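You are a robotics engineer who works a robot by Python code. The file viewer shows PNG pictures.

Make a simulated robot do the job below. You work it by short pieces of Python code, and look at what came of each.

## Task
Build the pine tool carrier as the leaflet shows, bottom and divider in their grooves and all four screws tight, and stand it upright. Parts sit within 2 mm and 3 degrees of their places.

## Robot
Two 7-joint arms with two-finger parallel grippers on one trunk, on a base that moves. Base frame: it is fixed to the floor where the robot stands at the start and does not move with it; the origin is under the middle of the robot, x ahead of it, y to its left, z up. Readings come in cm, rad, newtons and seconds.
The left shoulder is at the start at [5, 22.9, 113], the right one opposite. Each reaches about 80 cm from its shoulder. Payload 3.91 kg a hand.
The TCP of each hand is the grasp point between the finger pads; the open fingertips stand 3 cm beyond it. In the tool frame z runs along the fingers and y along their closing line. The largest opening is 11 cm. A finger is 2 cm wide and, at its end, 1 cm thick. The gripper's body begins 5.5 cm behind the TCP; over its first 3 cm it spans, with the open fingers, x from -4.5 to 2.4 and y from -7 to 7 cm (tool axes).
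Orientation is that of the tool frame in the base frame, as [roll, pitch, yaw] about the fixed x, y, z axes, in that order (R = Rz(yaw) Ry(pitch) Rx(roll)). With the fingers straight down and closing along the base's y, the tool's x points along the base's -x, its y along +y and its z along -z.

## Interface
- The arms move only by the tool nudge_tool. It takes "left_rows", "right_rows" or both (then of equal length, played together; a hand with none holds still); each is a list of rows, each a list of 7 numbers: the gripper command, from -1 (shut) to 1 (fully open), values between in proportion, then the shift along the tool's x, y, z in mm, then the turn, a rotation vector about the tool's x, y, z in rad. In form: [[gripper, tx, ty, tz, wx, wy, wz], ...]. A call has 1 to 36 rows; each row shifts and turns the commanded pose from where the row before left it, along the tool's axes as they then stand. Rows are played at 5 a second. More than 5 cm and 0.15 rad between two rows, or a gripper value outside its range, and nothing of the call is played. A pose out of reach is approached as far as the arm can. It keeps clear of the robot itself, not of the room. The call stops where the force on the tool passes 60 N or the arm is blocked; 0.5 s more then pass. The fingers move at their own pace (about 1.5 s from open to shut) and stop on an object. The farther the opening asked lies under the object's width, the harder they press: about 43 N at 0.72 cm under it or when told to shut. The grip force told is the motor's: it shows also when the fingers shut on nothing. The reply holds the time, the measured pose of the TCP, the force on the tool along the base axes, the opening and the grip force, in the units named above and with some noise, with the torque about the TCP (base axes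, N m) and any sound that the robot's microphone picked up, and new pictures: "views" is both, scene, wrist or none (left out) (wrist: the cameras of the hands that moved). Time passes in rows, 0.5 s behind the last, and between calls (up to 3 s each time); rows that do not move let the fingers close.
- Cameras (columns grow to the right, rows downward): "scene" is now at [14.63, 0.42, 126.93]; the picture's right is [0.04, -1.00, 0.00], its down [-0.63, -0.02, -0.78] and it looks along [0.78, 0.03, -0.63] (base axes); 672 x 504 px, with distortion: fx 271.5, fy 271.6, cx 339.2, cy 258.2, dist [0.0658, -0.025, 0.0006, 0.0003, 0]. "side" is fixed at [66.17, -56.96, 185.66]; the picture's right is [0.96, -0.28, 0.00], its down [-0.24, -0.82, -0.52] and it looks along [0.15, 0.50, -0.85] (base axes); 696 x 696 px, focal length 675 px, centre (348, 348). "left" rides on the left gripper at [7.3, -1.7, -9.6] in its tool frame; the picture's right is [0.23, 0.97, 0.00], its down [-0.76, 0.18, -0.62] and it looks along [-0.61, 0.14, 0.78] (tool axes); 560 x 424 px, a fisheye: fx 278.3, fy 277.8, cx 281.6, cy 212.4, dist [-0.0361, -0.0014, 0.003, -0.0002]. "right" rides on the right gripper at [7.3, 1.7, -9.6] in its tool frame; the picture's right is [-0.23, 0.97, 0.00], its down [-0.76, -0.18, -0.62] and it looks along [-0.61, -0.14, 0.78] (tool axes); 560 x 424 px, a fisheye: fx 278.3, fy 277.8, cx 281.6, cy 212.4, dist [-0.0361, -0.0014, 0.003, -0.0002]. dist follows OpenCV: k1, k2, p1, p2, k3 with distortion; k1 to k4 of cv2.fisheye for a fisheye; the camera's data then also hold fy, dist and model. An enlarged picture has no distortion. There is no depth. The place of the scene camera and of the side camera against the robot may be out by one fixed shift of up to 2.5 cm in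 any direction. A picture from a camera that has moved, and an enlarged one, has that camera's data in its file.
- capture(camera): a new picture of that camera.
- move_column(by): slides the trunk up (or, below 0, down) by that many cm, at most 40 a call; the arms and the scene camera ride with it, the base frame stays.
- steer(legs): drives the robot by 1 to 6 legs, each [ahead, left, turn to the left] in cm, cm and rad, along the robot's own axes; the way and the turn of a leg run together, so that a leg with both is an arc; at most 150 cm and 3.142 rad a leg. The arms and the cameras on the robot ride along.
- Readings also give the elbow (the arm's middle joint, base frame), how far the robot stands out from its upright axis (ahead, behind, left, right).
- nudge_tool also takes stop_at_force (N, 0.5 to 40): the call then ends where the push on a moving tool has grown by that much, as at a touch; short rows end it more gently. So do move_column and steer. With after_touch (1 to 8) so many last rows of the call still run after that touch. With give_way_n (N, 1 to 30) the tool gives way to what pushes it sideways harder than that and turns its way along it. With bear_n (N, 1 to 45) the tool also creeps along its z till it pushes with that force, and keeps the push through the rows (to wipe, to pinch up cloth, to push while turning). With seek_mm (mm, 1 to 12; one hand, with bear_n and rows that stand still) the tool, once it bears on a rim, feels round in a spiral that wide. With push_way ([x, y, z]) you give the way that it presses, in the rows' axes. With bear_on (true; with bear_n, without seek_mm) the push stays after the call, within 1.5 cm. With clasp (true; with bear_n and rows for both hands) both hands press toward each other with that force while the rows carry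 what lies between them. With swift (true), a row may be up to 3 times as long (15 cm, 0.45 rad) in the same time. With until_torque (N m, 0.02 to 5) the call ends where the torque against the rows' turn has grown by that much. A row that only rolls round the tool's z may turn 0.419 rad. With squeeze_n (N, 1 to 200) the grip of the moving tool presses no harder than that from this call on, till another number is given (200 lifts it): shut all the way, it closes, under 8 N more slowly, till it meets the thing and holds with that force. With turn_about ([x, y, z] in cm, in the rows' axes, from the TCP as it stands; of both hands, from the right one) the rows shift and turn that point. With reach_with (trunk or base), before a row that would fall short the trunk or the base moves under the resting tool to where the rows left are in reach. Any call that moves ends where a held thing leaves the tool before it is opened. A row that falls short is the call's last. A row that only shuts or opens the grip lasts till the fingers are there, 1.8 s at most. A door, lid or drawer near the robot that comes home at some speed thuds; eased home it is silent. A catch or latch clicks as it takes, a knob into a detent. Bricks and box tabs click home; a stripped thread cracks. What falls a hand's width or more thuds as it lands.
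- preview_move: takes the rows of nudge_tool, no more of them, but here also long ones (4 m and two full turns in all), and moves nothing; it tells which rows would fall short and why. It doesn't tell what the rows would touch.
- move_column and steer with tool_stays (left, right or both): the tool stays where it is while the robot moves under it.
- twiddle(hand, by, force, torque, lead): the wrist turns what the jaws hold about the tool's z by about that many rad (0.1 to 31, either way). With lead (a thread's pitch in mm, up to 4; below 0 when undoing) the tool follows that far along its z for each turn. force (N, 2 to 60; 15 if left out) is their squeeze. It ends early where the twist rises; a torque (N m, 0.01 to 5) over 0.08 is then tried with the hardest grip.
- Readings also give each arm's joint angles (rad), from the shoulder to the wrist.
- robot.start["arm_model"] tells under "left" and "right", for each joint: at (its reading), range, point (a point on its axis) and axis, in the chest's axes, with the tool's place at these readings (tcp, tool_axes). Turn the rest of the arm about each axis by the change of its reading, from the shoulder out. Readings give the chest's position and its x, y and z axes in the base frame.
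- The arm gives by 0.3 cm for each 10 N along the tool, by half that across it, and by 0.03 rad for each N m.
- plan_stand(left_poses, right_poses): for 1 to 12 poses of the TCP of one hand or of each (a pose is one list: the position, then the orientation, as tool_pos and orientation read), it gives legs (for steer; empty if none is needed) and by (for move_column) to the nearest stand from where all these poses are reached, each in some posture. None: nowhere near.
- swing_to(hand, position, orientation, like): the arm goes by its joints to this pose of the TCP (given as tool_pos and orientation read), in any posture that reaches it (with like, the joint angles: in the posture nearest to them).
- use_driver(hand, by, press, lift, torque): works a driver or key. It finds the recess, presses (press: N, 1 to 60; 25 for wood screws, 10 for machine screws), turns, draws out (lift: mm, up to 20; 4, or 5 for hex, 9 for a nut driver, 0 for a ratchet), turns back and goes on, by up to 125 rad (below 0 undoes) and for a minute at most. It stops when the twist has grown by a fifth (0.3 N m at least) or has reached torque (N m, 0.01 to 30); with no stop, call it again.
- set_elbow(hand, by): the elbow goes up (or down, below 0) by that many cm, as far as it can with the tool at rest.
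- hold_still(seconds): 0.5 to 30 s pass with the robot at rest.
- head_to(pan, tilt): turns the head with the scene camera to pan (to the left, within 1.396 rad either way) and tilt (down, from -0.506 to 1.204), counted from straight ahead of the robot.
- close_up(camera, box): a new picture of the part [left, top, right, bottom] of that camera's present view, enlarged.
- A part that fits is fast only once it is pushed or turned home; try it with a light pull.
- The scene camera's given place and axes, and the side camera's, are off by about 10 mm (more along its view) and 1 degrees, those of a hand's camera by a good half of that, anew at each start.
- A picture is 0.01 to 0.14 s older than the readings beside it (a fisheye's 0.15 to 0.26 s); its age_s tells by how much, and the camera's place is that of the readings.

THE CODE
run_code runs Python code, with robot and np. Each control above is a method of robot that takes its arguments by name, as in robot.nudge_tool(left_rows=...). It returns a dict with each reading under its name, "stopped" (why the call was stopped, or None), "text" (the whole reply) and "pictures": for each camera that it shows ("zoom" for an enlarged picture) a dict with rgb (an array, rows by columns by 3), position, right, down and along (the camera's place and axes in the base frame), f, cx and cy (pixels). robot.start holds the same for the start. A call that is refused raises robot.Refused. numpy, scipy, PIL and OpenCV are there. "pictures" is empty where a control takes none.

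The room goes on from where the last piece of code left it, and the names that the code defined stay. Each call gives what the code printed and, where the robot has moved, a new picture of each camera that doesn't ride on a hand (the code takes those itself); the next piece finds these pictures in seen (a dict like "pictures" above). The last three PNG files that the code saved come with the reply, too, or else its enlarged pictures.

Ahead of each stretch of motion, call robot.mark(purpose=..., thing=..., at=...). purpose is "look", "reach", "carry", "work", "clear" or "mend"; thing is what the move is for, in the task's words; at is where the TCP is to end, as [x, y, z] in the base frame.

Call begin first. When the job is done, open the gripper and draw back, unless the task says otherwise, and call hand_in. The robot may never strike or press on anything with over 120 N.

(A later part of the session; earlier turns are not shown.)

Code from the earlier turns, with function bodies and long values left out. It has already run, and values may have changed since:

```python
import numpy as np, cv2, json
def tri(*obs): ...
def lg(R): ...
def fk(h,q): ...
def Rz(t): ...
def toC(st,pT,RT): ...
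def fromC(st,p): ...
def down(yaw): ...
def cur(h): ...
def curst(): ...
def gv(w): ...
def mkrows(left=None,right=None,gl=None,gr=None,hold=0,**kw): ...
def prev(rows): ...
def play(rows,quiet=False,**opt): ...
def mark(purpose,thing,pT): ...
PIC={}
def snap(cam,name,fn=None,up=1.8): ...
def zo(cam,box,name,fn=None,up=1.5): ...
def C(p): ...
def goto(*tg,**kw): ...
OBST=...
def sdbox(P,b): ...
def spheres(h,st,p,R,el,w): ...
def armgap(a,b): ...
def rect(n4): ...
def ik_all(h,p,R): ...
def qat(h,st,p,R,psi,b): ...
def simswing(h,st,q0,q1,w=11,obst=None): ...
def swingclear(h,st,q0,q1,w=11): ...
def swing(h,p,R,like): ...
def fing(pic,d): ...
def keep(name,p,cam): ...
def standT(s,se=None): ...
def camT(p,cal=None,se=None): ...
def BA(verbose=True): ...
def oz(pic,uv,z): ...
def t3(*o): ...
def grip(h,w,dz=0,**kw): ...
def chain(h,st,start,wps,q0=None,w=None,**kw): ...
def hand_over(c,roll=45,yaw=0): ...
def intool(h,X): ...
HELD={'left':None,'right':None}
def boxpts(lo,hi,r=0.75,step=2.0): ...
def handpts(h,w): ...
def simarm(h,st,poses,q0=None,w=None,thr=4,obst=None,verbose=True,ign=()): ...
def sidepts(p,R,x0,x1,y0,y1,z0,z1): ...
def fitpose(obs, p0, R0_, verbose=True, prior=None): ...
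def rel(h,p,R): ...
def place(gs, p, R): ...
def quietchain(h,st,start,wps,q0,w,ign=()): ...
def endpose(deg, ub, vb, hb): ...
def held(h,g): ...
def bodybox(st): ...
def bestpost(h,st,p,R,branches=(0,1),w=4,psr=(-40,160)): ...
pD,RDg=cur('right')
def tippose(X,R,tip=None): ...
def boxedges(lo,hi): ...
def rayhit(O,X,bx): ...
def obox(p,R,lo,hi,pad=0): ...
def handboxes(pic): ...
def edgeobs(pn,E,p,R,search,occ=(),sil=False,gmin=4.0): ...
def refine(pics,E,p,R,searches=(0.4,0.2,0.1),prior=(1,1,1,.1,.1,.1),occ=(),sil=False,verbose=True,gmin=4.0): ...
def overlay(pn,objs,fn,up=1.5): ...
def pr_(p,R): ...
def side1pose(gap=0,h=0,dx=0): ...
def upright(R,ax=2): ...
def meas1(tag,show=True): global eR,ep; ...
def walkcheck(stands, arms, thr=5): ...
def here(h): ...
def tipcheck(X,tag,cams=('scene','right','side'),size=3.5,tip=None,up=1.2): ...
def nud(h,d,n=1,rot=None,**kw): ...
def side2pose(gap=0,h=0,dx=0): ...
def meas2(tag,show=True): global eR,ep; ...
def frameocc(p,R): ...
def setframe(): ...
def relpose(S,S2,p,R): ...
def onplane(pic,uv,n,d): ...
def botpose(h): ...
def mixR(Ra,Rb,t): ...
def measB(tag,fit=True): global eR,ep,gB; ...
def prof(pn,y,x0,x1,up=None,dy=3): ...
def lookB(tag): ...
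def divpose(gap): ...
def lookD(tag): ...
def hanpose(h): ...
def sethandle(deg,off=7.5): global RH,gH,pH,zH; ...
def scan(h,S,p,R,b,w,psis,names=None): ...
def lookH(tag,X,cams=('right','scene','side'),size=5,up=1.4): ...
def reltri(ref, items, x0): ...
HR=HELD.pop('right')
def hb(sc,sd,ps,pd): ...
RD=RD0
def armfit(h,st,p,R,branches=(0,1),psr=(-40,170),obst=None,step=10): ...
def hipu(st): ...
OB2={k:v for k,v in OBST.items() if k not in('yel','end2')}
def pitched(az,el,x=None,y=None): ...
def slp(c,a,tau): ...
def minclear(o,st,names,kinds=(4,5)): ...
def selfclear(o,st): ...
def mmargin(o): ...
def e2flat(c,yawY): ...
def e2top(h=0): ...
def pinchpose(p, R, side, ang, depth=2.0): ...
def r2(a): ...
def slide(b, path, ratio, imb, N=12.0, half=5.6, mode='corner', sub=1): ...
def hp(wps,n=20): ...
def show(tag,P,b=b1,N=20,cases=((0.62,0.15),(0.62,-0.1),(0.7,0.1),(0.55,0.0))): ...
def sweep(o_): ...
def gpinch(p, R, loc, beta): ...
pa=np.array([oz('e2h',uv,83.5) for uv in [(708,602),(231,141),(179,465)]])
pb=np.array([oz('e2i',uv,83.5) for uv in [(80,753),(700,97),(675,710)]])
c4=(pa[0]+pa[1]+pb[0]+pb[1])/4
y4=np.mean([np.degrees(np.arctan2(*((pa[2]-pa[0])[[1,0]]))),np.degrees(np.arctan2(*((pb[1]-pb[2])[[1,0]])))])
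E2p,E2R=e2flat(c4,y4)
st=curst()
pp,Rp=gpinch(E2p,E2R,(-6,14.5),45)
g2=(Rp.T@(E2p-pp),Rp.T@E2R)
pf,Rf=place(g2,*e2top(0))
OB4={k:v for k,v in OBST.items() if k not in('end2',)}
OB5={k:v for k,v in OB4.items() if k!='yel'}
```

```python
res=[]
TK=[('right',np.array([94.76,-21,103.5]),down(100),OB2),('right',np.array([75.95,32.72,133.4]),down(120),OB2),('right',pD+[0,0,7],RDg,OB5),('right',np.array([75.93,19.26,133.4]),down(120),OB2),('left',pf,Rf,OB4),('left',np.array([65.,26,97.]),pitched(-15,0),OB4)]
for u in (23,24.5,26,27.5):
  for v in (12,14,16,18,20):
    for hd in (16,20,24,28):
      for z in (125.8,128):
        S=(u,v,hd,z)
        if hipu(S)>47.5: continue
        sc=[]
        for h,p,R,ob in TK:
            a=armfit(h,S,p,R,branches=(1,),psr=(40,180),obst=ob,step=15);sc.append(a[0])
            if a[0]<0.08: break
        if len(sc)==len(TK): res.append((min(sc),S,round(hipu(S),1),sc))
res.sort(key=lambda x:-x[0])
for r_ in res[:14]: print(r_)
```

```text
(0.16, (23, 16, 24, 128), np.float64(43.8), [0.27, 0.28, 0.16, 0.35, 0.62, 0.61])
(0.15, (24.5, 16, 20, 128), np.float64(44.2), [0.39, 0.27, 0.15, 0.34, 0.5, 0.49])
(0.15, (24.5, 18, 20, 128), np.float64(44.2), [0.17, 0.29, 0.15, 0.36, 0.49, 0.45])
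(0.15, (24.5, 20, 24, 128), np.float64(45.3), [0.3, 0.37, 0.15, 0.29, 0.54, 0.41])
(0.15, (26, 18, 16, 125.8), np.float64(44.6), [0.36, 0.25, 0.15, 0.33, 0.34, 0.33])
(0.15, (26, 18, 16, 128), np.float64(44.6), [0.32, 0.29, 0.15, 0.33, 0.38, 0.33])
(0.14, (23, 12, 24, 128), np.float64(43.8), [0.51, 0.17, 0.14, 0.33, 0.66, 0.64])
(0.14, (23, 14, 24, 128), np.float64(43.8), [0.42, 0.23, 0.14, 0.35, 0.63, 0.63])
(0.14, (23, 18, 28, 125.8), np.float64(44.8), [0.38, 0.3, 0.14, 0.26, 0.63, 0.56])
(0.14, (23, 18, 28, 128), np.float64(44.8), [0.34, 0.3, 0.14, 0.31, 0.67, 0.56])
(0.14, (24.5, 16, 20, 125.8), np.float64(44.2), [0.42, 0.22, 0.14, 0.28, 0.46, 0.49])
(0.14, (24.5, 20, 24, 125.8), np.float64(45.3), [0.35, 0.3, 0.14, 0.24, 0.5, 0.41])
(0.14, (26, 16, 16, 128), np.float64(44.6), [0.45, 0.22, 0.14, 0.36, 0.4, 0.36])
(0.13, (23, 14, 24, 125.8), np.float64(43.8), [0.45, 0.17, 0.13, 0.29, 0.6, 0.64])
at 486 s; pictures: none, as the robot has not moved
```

```python
S3=(24.5,16,20,125.8);st=curst();pR,RR=cur('right');pL,RL=cur('left')
pk,Rk=relpose(S3,st,np.array([63,-4,121.]),down(110));print(pk)
wR=[(pR+[0,0,5],RR,2.5),(np.array([40,-1,104.]),down(140)),(pk,Rk)]
o,e,q=chain('right',st,(pR,RR),wR,w=10.5,ign=[('end2','finger'),('table','finger')],thr=6)
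ppre=pp-8.5*Rp[:,2]
q1=qat('left',st,ppre,Rp,90,1);print(q1)
swingclear('left',st,np.array(RD['left_joint angles']),q1,w=4.5)
o2,e2,q2=chain('left',st,(ppre,Rp),[(pp,Rp)],q0=q1,w=4.5,thr=6)
```

```text
[ 33.65 -13.51 121.02]
right n 14 end q [ 2.3   1.41 -1.79  2.26 -1.15  1.88 -0.66] el [ 21. -39. 130.] psi 67 min margin 0.13 maxstep 0.12 {('block', 'finger'): (5.5, 0), ('block', 'body'): (4.5, 0), ('red', 'body'): (5.8, 1)}
[ 0.59  0.47 -1.73  1.37  1.18  0.71  1.16]
left n 4 end q [ 0.64  0.22 -1.7   1.12  1.18  0.65  1.23] el [ 12.  43. 101.] psi 87 min margin 0.63 maxstep 0.10 {('end2', 'finger'): (1.5, 1), ('table', 'finger'): (1.3, 3), ('end2', 'body'): (2.3, 3), ('table', 'body'): (5.6, 3), ('end2', 'wrist'): (5.3, 3)}
at 486 s; pictures: none, as the robot has not moved
```

```python
pk,Rk=relpose(S3,st,np.array([67,-2,114.]),down(120));print(pk)
wR=[(pR+[0,0,5],RR,2.5),(np.array([42,-1,102.]),down(140)),(pk,Rk)]
o,e,q=chain('right',st,(pR,RR),wR,w=10.5,ign=[('end2','finger'),('table','finger')],thr=6)
q0=np.array(RD['left_joint angles'])
print(swingclear('left',st,q0,q1,w=4.5))
for t in np.linspace(0,1,7):
    qq=q0+(q1-q0)*t;p,R,A,P=fk('left',qq);print(np.round(fromC(st,p),1),np.round(Rz(np.radians(st[2]))@R[:,2],2))
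print(np.linalg.norm(ppre-pL))
```

```text
[ 37.81 -11.87 114.02]
right n 12 end q [ 2.19  1.34 -1.98  2.21 -1.35  1.65 -0.89] el [ 23. -38. 130.] psi 82 min margin 0.30 maxstep 0.11 {('block', 'finger'): (5.5, 0), ('block', 'body'): (4.5, 0), ('red', 'body'): (5.8, 1)}
(np.float64(2.4556133497652146), np.float64(82.75656740957048), np.float64(65.1077088740046))
[ 21.2  49.7 118.9] [ 0.42 -0.48 -0.77]
[ 30.5  49.9 113.6] [ 0.53 -0.46 -0.71]
[ 37.7  48.1 106.3] [ 0.63 -0.45 -0.64]
[42.1 43.8 98.2] [ 0.71 -0.45 -0.54]
[43.1 36.8 90.6] [ 0.76 -0.5  -0.41]
[40.7 27.5 85.1] [ 0.78 -0.58 -0.24]
[35.  17.2 82.8] [ 0.76 -0.65  0.  ]
50.51119915632389
at 486 s; pictures: none, as the robot has not moved
```

```python
ppre=pp-10*Rp[:,2]+np.array([-1,0,0.5]);q1=qat('left',st,ppre,Rp,90,1);print(swingclear('left',st,q0,q1,w=4.5))
mark('clear','end panel',pk)
off=np.array([0,0,0.65])
rows,poses=mkrows(right=[(w[0]+off,)+tuple(w[1:]) for w in wR],gr=0)
for k in range(3): rows['right_rows'][k][0]=gv(10.5)
n=len(rows['right_rows']);rows['left_rows']=[[gv(4.5),0,0,0,0,0,0]]*n
r=play(rows)
if not r.get('stopped'):
    mark('reach','end panel',ppre);r=swing('left',ppre,Rp,q1)
```

```text
(np.float64(4.100966926329461), np.float64(83.25664837303225), np.float64(63.11845519319985))
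t 488.8 stopped: None | stand [ -2.9   9.8  14.9 125.9]
 L p[ 21.29  49.68 118.84] z[0.416, -0.477, -0.774] x[0.48, -0.608, 0.633] w4.5 g0.0 F[ 0.87 -0.48  0.3 ] M[ 0.03 -0.02  0.02]
    q[ 1.55  1.76 -1.27  2.18  2.17 -1.26  2.41] el[-16.  62. 127.]
 R p[ 37.86 -11.8  114.54] z[0.001, -0.003, -1.0] x[-0.425, 0.905, -0.003] w0.0 g32.2 F[-0.39  0.62 -0.9 ] M[ 0.01  0.02 -0.01]
    q[ 2.29  1.32 -2.07  2.21 -1.32  1.63 -0.9 ] el[ 23. -38. 131.]
  > left joints allow a turn about the tool's z of: [5.411, -0.524]
  > right joints allow a turn about the tool's z of: [3.84, -2.094]
t 491.9 stopped: None | stand [ -3.    9.8  14.9 125.8]
 L p[32.79 18.1  83.19] z[0.757, -0.653, -0.0] x[-0.653, -0.757, 0.002] w4.5 g0.1 F[ 0.96 -0.45  0.4 ] M[0.   0.03 0.02]
    q[ 0.57  0.53 -1.74  1.46  1.19  0.72  1.11] el[  7.  51. 102.]
 R p[ 37.88 -11.82 114.56] z[0.001, -0.003, -1.0] x[-0.423, 0.906, -0.003] w0.0 g32.1 F[-0.81 -0.44  0.4 ] M[0.01 0.   0.02]
    q[ 2.29  1.32 -2.07  2.21 -1.32  1.63 -0.9 ] el[ 22. -37. 131.]
at 492 s; pictures: scene, side
```

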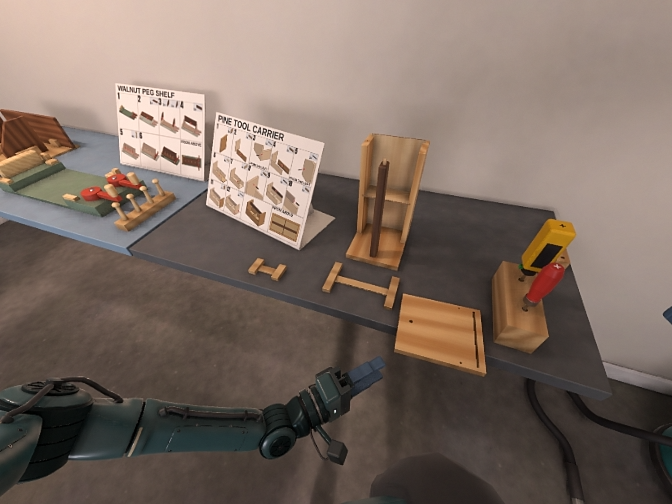

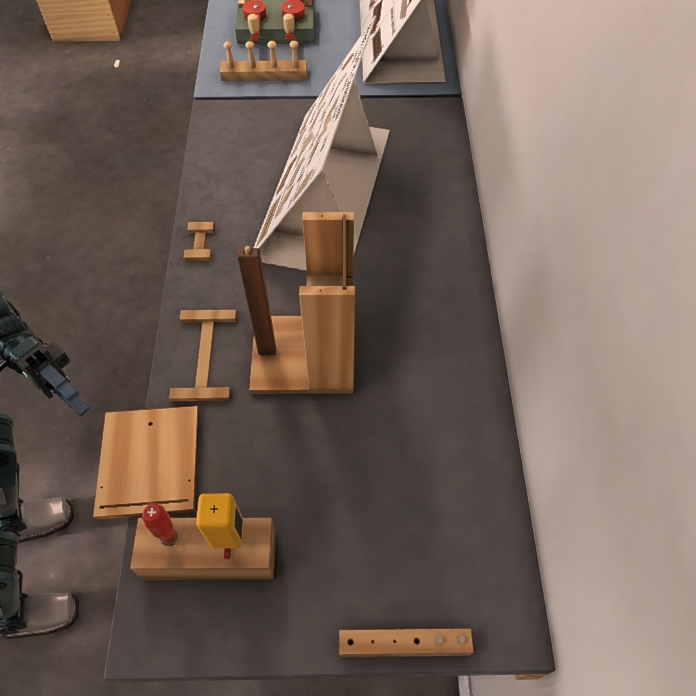

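```python
snap('left','e2j','a.png',1.5)
zo('scene',[345,270,505,400],'e2k','b.png',1.4)
zo('side',[30,350,220,540],'e2l','c.png',1.2)
```

```text
at 492 s; pictures: a.png, b.png, c.png
```

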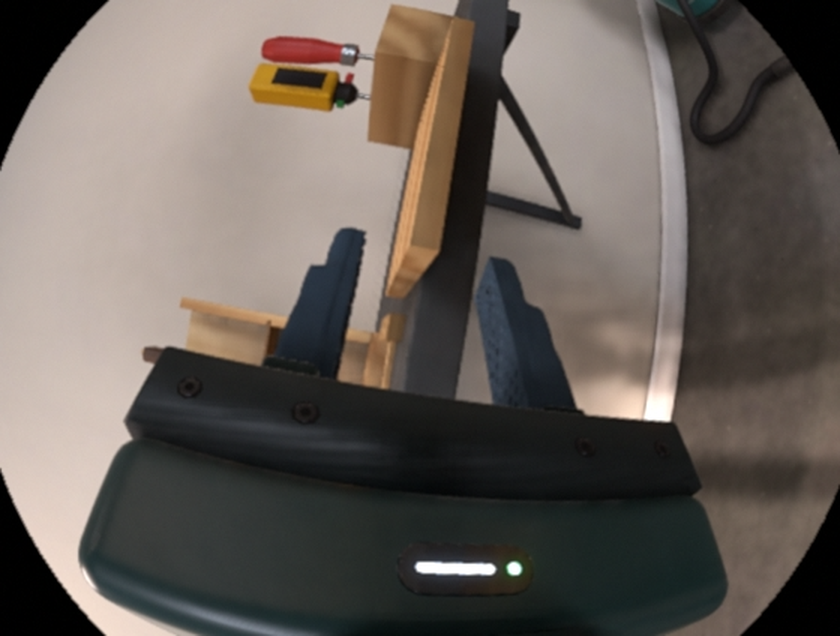

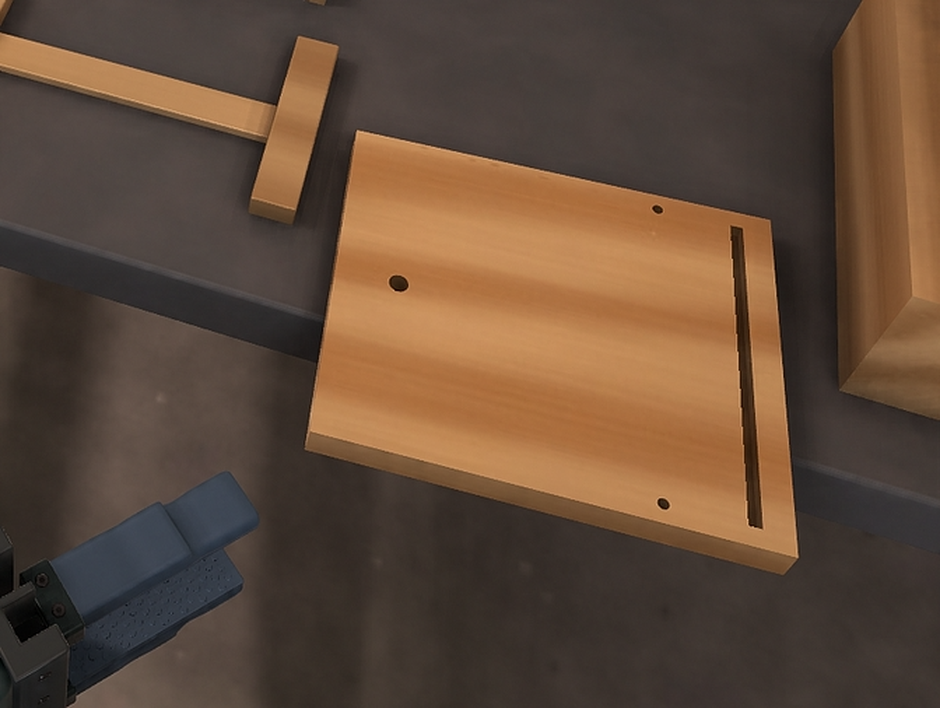

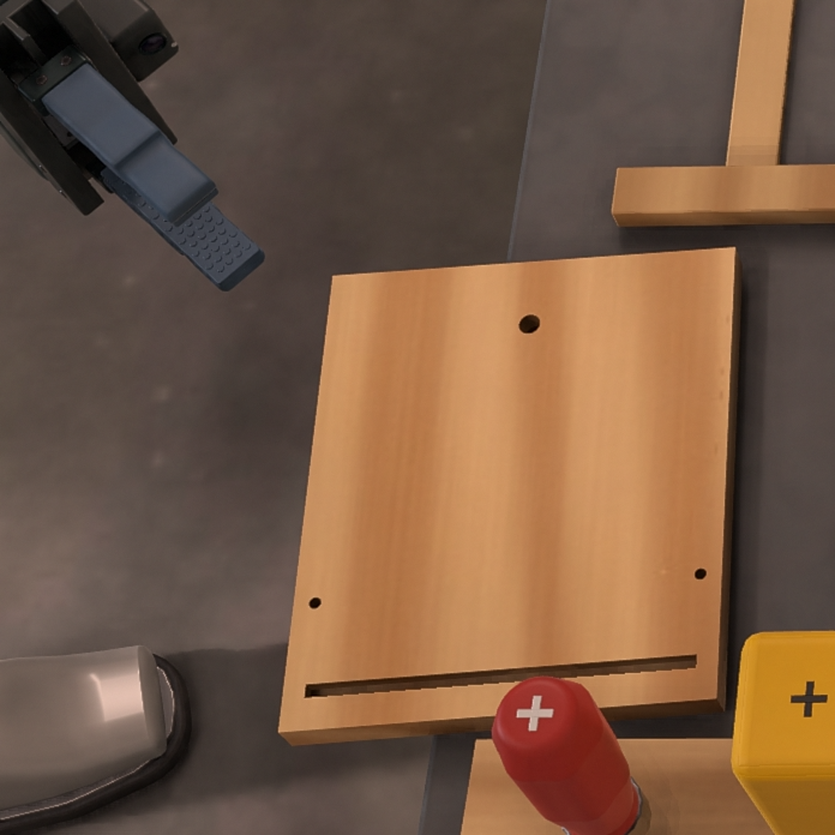

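```python
for pn,F in {'e2k':dict(tl=(308,431),tr=(357,130),br=(771,219),bl=(798,557),d=(398.5,283.5),hl=(663.5,503.5),hr=(657.5,209),g1=(749,525),g2=(762,528),g3=(731,226),g4=(742,228)),
             'e2l':dict(tl=(332,276),tr=(735,247),br=(717,698),bl=(278,733),d=(529.5,324),hl=(315,603),hr=(700.5,574),g1=(305,685),g2=(304,698),g3=(697,655),g4=(696,668))}.items():
    P={k:oz(pn,v,83.5) for k,v in F.items()};c=(P['tl']+P['tr']+P['bl']+P['br'])/4;Y=P['tl']+P['tr']-P['bl']-P['br'];yw=np.degrees(np.arctan2(Y[1],Y[0]));p_,R_=e2flat(c,yw)
    print(pn,np.round(c,2),round(yw,2),{k:np.round((R_.T@(v-p_))[:2],2).tolist() for k,v in P.items()})
pL,RL=cur('left')
rows,poses=mkrows(left=[(pp-5*Rp[:,2],Rp,3.0),(pp,Rp,2.0)],gl=4.5)
mark('reach','end panel',pp);r=play(rows)
```

```text
e2k [47.77  6.3  83.5 ] 94.33 {'tl': [-7.51, 17.55], 'tr': [7.51, 17.46], 'br': [7.51, -0.04], 'bl': [-7.51, 0.02], 'd': [-0.01, 14.88], 'hl': [-6.77, 4.6], 'hr': [6.73, 4.59], 'g1': [-6.76, 1.64], 'g2': [-6.75, 1.19], 'g3': [6.67, 1.61], 'g4': [6.7, 1.17]}
e2l [47.85  6.29 83.5 ] 94.24 {'tl': [-7.5, 17.48], 'tr': [7.5, 17.5], 'br': [7.49, 0.03], 'bl': [-7.49, -0.01], 'd': [0.01, 14.9], 'hl': [-6.74, 4.61], 'hr': [6.74, 4.6], 'g1': [-6.76, 1.63], 'g2': [-6.74, 1.17], 'g3': [6.74, 1.63], 'g4': [6.72, 1.16]}
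t 493.6 stopped: None | stand [ -3.    9.8  14.9 125.8]
 L p[41.42 11.58 82.73] z[0.756, -0.654, -0.001] x[-0.654, -0.756, 0.004] w4.5 g0.0 F[ 0.1 -0.7  0.3] M[-0.02  0.03 -0.01]
    q[ 0.65  0.22 -1.72  1.11  1.2   0.66  1.23] el[ 13.  43. 101.]
 R p[ 37.87 -11.82 114.55] z[0.001, -0.003, -1.0] x[-0.423, 0.906, -0.003] w0.0 g32.0 F[-0.12 -0.66  0.3 ] M[-0.02 -0.02  0.  ]
    q[ 2.29  1.32 -2.07  2.21 -1.32  1.63 -0.9 ] el[ 23. -38. 131.]
  > left joints allow a turn about the tool's z of: [5.236, -1.745]
at 494 s; pictures: scene, side
```

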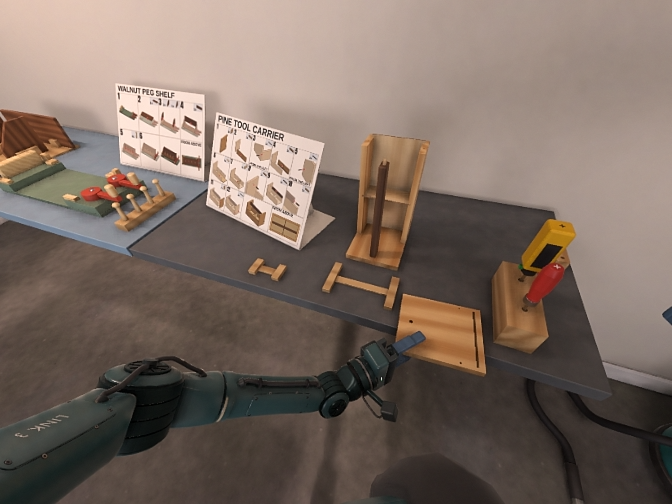

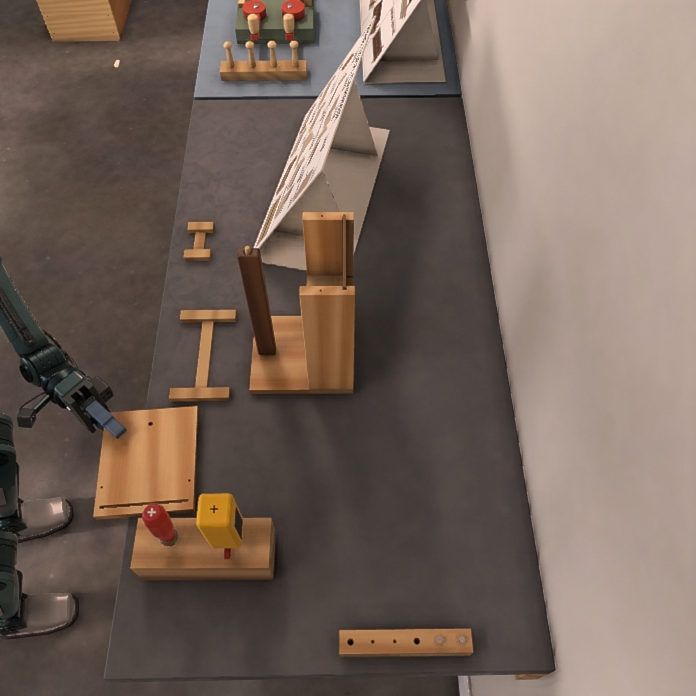

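```python
snap('left','e2j','a.png',1.5)
zo('scene',[345,270,505,400],'e2k2','b.png',1.4)
```

```text
at 494 s; pictures: a.png, b.png
```

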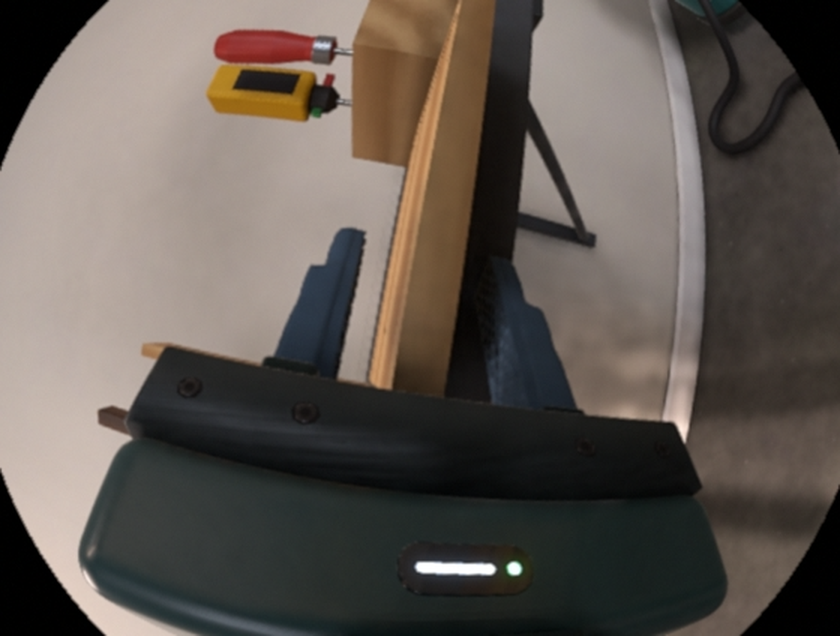

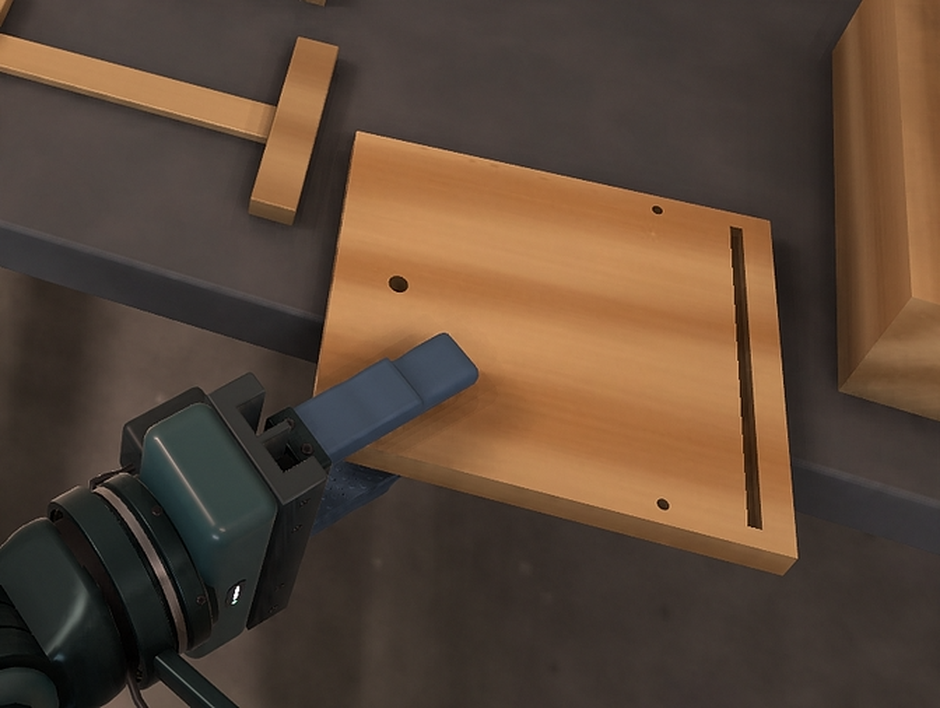

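```python
r=grip('left',0)
E2p,E2R=e2flat((47.81,6.3),94.28);pL,RL=cur('left');g2=(RL.T@(E2p-pL),RL.T@E2R);print(g2)
print(HR[:2])
```

```text
t 494.6 stopped: None | stand [ -2.9   9.9  14.9 125.8]
 L p[41.49 11.64 82.7 ] z[0.756, -0.654, 0.001] x[-0.654, -0.756, 0.003] w1.49 g43.0 F[ 0.25 -0.86  1.1 ] M[-0.   -0.02  0.01]
    q[ 0.65  0.23 -1.71  1.11  1.2   0.66  1.23] el[ 13.  43. 101.]
 R p[ 37.86 -11.82 114.55] z[0.001, -0.003, -1.0] x[-0.423, 0.906, -0.003] w0.0 g31.7 F[-0.37  0.2  -0.3 ] M[ 0.02 -0.03 -0.01]
    q[ 2.29  1.32 -2.07  2.21 -1.32  1.63 -0.9 ] el[ 23. -38. 131.]
  > left joints allow a turn about the tool's z of: [5.236, -1.745]
(array([ 6.07,  0.73, 14.47]), array([[-0.71, -0.71,  0.  ],
       [-0.  , -0.  , -1.  ],
       [ 0.71, -0.71,  0.  ]]))
[[0.  0.  3.5 0.4 6. ]
 [0.  0.  4.4 0.4 6. ]]
at 495 s; pictures: scene, side
```

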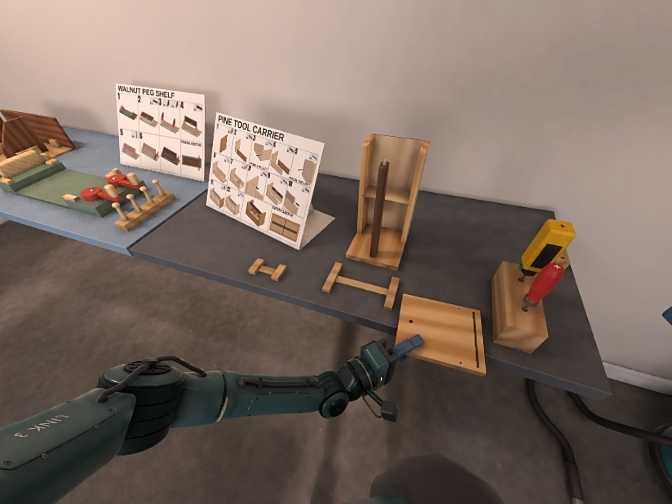

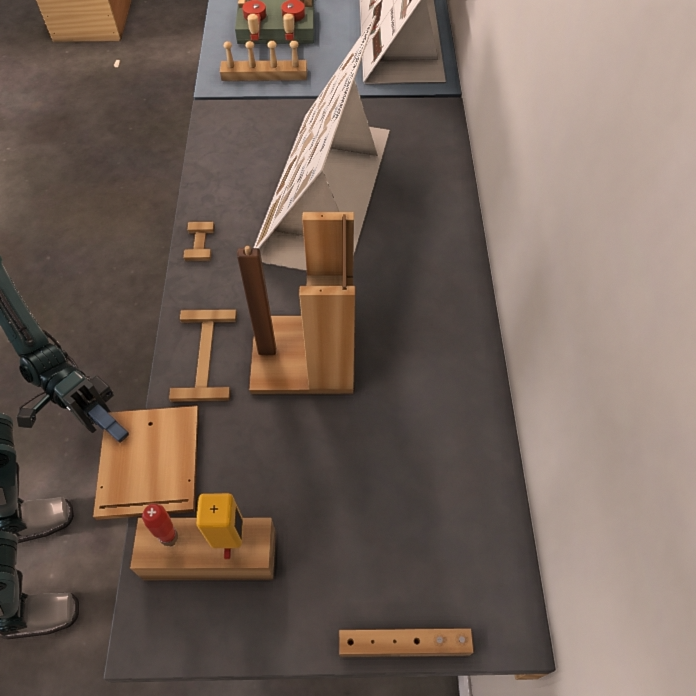

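```python
B=boxpts([-7.5,0,0],[7.5,17.5,1.5]);B[:,:3]=g2[0]+B[:,:3]@g2[1].T;HELD['left']=B
OBST.pop('end2',None)
st=curst();pL,RL=cur('left')
pf,Rf=place(g2,*e2top(5.0));pc_,Rc_=relpose(S3,st,pf,Rf);print(pf,pc_,lg(RL.T@Rc_))
Ra=Rc_@Rz(-np.pi)
wL=[(pL+[0,0,3],RL,2.0),(pL+[-1.5,3,11],RL@Rz(0.15)),(pL+[-2.5,7,21],mixR(RL,Ra,0.5)@Rz(1.15)),(pc_+[-0.5,-1,-5],Ra@Rz(2.2)),(pc_,Rc_)]
rows,poses=mkrows(left=wL,w=0.14);print(len(rows['left_rows']))
a=simarm('left',st,poses['left'],thr=7);b=simarm('right',st,[cur('right')]*len(a),verbose=False);print(armgap(a,b))
prev(rows)
walkcheck([st,S3],{'left':(st,pc_,Rc_,a[-1][1],1.5),'right':here('right')},thr=8)
```

```text
[ 66.03  31.93 116.25] [ 39.83  22.07 116.26] [-0.25 -0.   -3.13]
28
left n 28 end q [ 1.43  0.88 -1.75  2.12  1.98  0.24 -2.19] el [ 11.  61. 122.] psi 98 min margin 0.39 maxstep 0.20 {('table', 'finger'): (1.2, 0), ('table', 'body'): (5.5, 0), ('table', 'held'): (0.5, 0), ('block', 'held'): (2.7, 0), ('spacers', 'held'): (2.0, 0), ('red', 'held'): (5.6, 2)}
(11.6, 'held', 'cam')
preview: every row is in reach
walk {'hip umax': (44.2, 11), ('left', 'handle'): (3.3, 'finger', 9), ('left', 'side1'): (5.0, 'held', 8), ('left', 'side2'): (5.0, 'held', 10), ('right', 'yel'): (7.1, 'finger', 9), ('left', 'bot'): (4.5, 'held', 11)}
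at 495 s; pictures: scene, side
```

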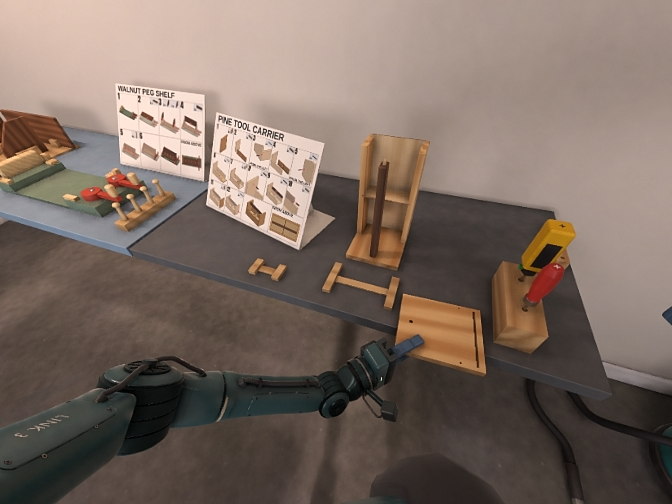

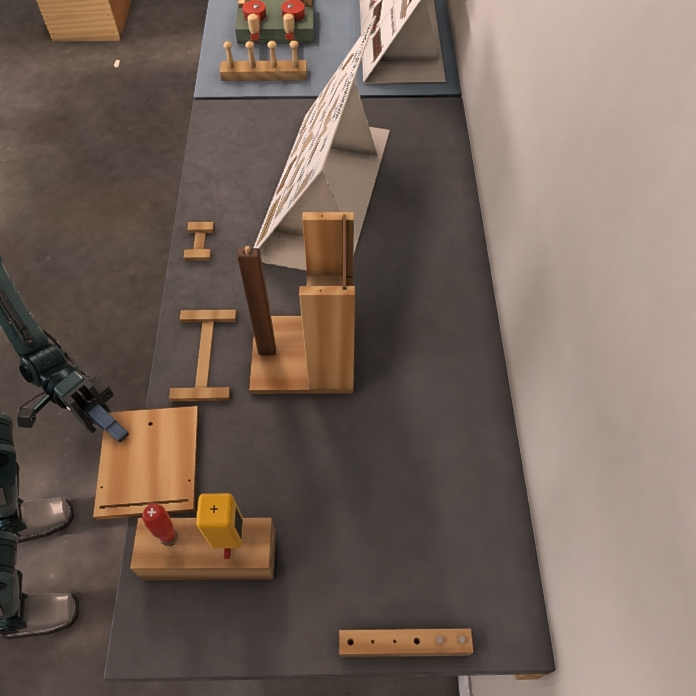

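```python
mark('carry','end panel',pf)
r=play(rows);print(pc_)
```

```text
t 500.5 stopped: None | stand [ -3.    9.9  14.9 125.8]
 L p[ 39.72  21.89 116.42] z[0.641, -0.768, -0.0] x[0.768, 0.641, 0.002] w1.49 g42.8 F[-0.44  0.08 -2.9 ] M[0.13 0.09 0.02]
    q[ 1.58  0.85 -1.92  2.13  1.93  0.34 -2.08] el[ 11.  60. 125.]
 R p[ 37.88 -11.82 114.55] z[0.001, -0.003, -1.0] x[-0.423, 0.906, -0.003] w0.0 g31.8 F[0.33 0.3  0.2 ] M[ 0.   -0.05  0.03]
    q[ 2.29  1.32 -2.07  2.21 -1.32  1.64 -0.9 ] el[ 23. -38. 131.]
  > left joints allow a turn about the tool's z of: [1.222, -6.109]
[ 39.83  22.07 116.26]
at 501 s; pictures: scene, side
```

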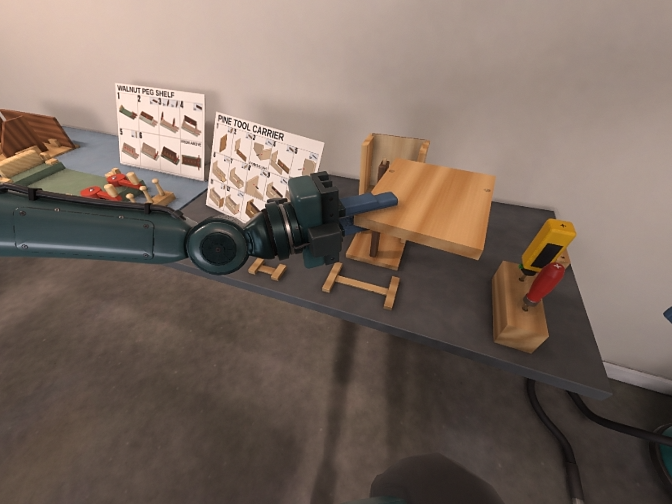

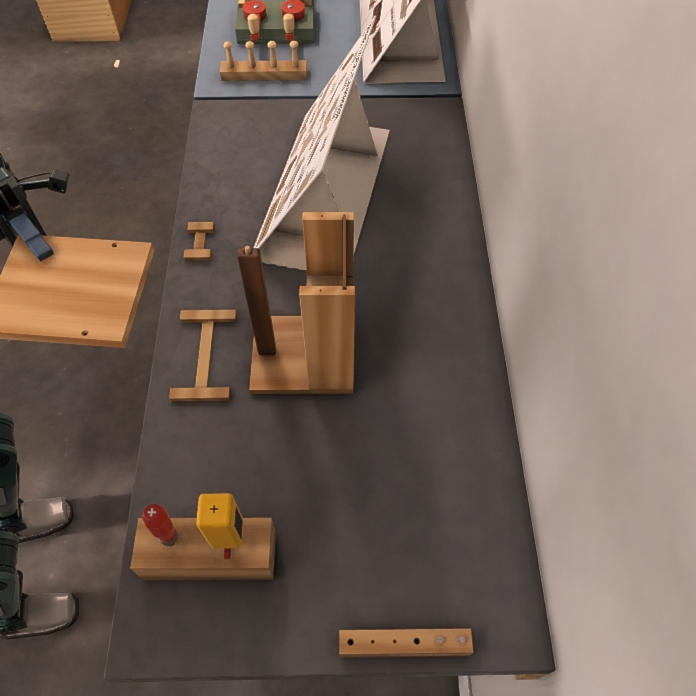

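```python
zo('side',[290,270,370,310],'ft1','a.png',1.3)
zo('side',[290,200,370,240],'ft2','b.png',1.3)
zo('side',[228,228,268,268],'ftd','c.png',1.0)
```

```text
at 501 s; pictures: a.png, b.png, c.png
```

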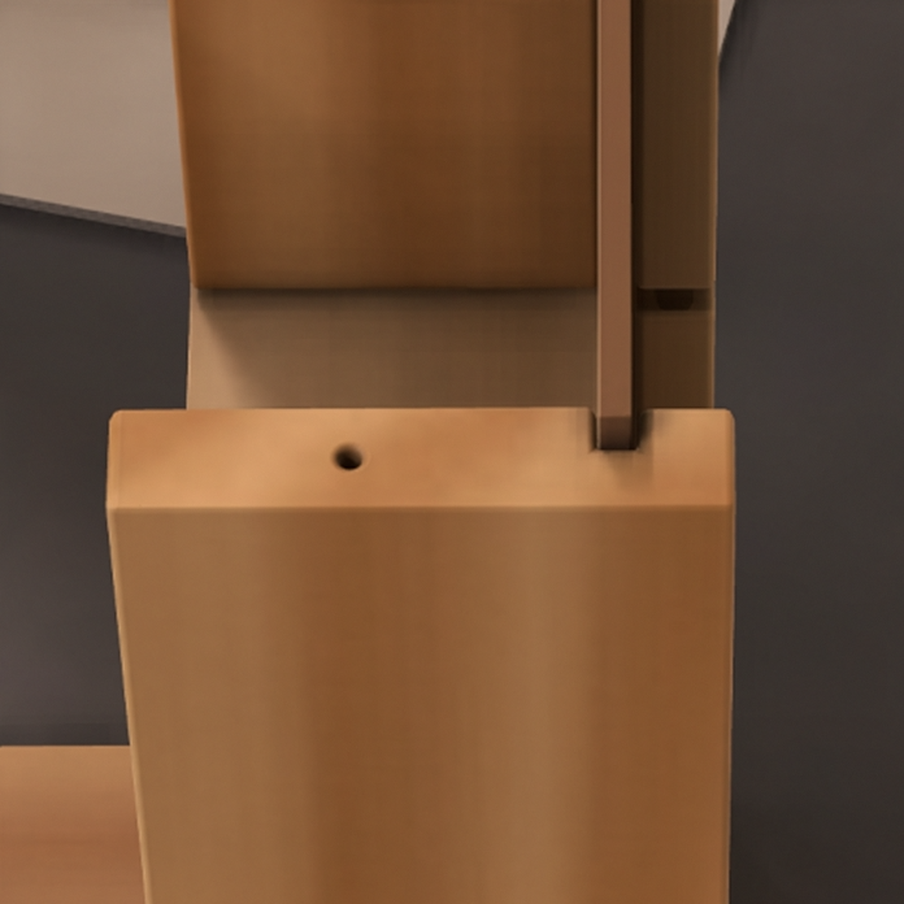

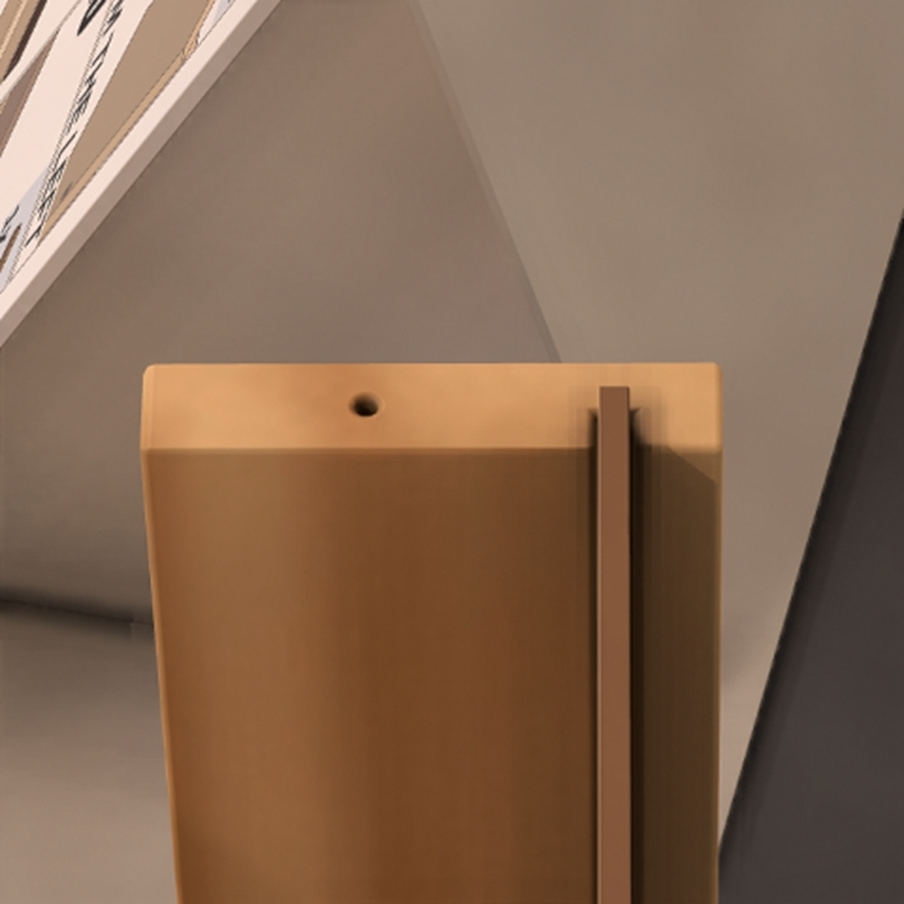

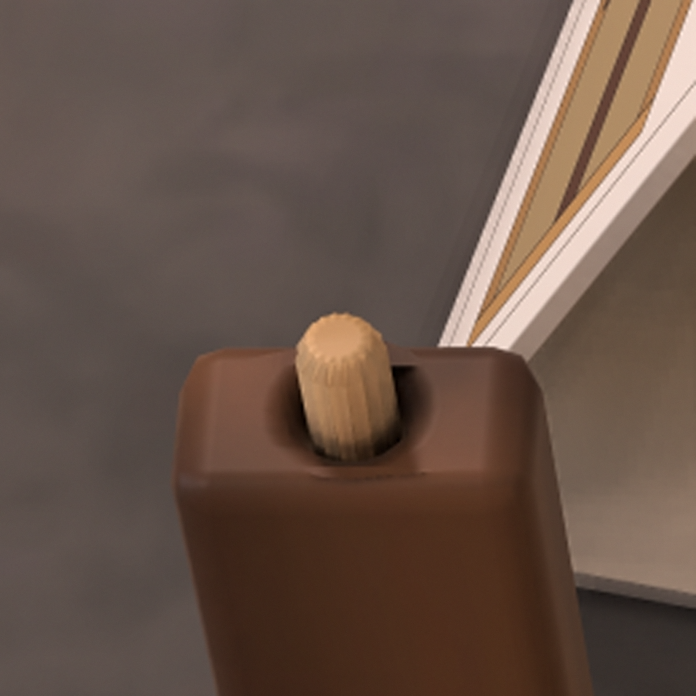

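```python
FT={'p1':oz('ft1',(347.5,456),110.45),'p2':oz('ft2',(366,404),110.45),'s1fo':oz('ft1',(735,507),110.45),'s1no':oz('ft1',(107,508),110.45),'s2fo':oz('ft2',(720,363),110.45),'s2no':oz('ft2',(143,364),110.45),
'b1':oz('ft1',(615,417),110.95),'b2':oz('ft2',(614,387),110.95),'d':oz('ftd',(341,340),111.45)}
for k,v in FT.items(): print(k,np.round(v,2))
print('dowel tri',t3(('f_d_side',(347,313)),('f_d_sc',(323,232))) if PIC['f_d_side'].get('up',1)==1 else (PIC['f_d_side'].get('up'),tri((C('f_d_side'),np.array([347,313.])),(C('f_d_sc'),np.array([323,232.])))))
mark('carry','end panel',pf)
r=goto(S3[:3])
```

```text
p1 [ 75.91  19.33 110.45]
p2 [ 75.96  32.78 110.45]
s1fo [ 80.52  18.56 110.45]
s1no [ 73.07  18.57 110.45]
s2fo [ 80.52  33.47 110.45]
s2no [ 73.08  33.48 110.45]
b1 [ 79.1   19.52 110.95]
b2 [ 79.15  32.6  110.95]
d [ 65.7   26.   111.45]
dowel tri (array([ 65.66,  26.07, 111.35]), [0.04, 0.04])
t 502.8 stopped: None | stand [ 24.8  15.9  20.  125.7]
 L p[ 66.09  31.8  116.34] z[0.707, -0.707, 0.001] x[0.707, 0.707, -0.004] w1.49 g42.6 F[ 0.71  1.14 -2.3 ] M[ 0.1   0.1  -0.01]
    q[ 1.58  0.86 -1.92  2.13  1.93  0.34 -2.08] el[ 35.  67. 126.]
 R p[ 67.26  -1.89 114.58] z[-0.001, -0.002, -1.0] x[-0.503, 0.865, -0.001] w0.0 g31.3 F[ 0.06 -0.92 -0.3 ] M[ 0.01 -0.04 -0.03]
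    q[ 2.29  1.32 -2.07  2.21 -1.32  1.64 -0.9 ] el[ 55. -29. 132.]
at 503 s; pictures: scene, side
```

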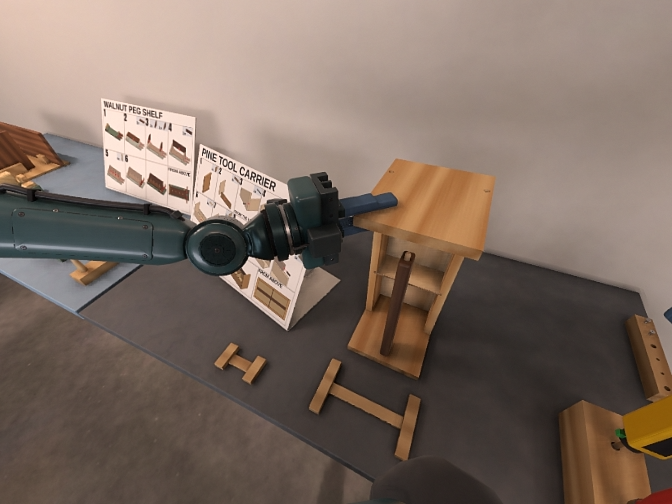

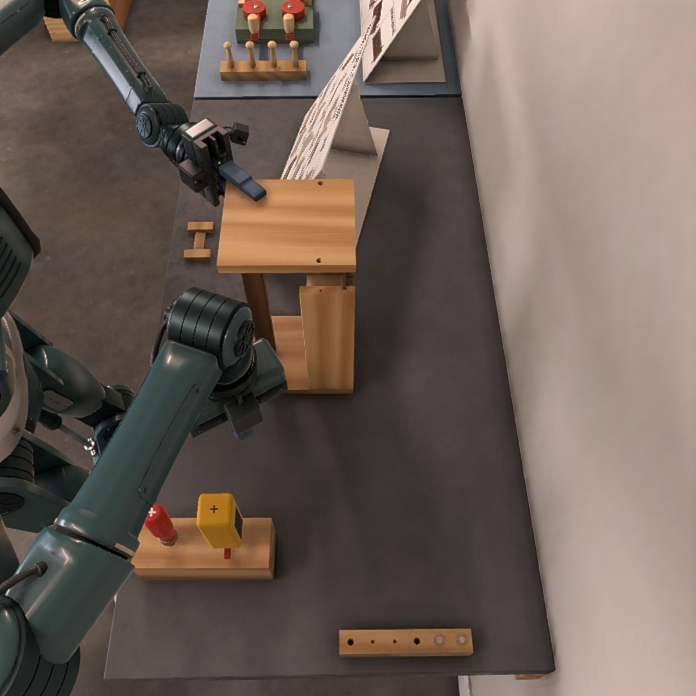

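```python
zo('side',[208,165,368,325],'g1side','a.png',1.5)
zo('scene',[350,150,510,290],'g1sc','b.png',1.6)
snap('left','g1L','c.png',1.5)
```

```text
at 503 s; pictures: a.png, b.png, c.png
```

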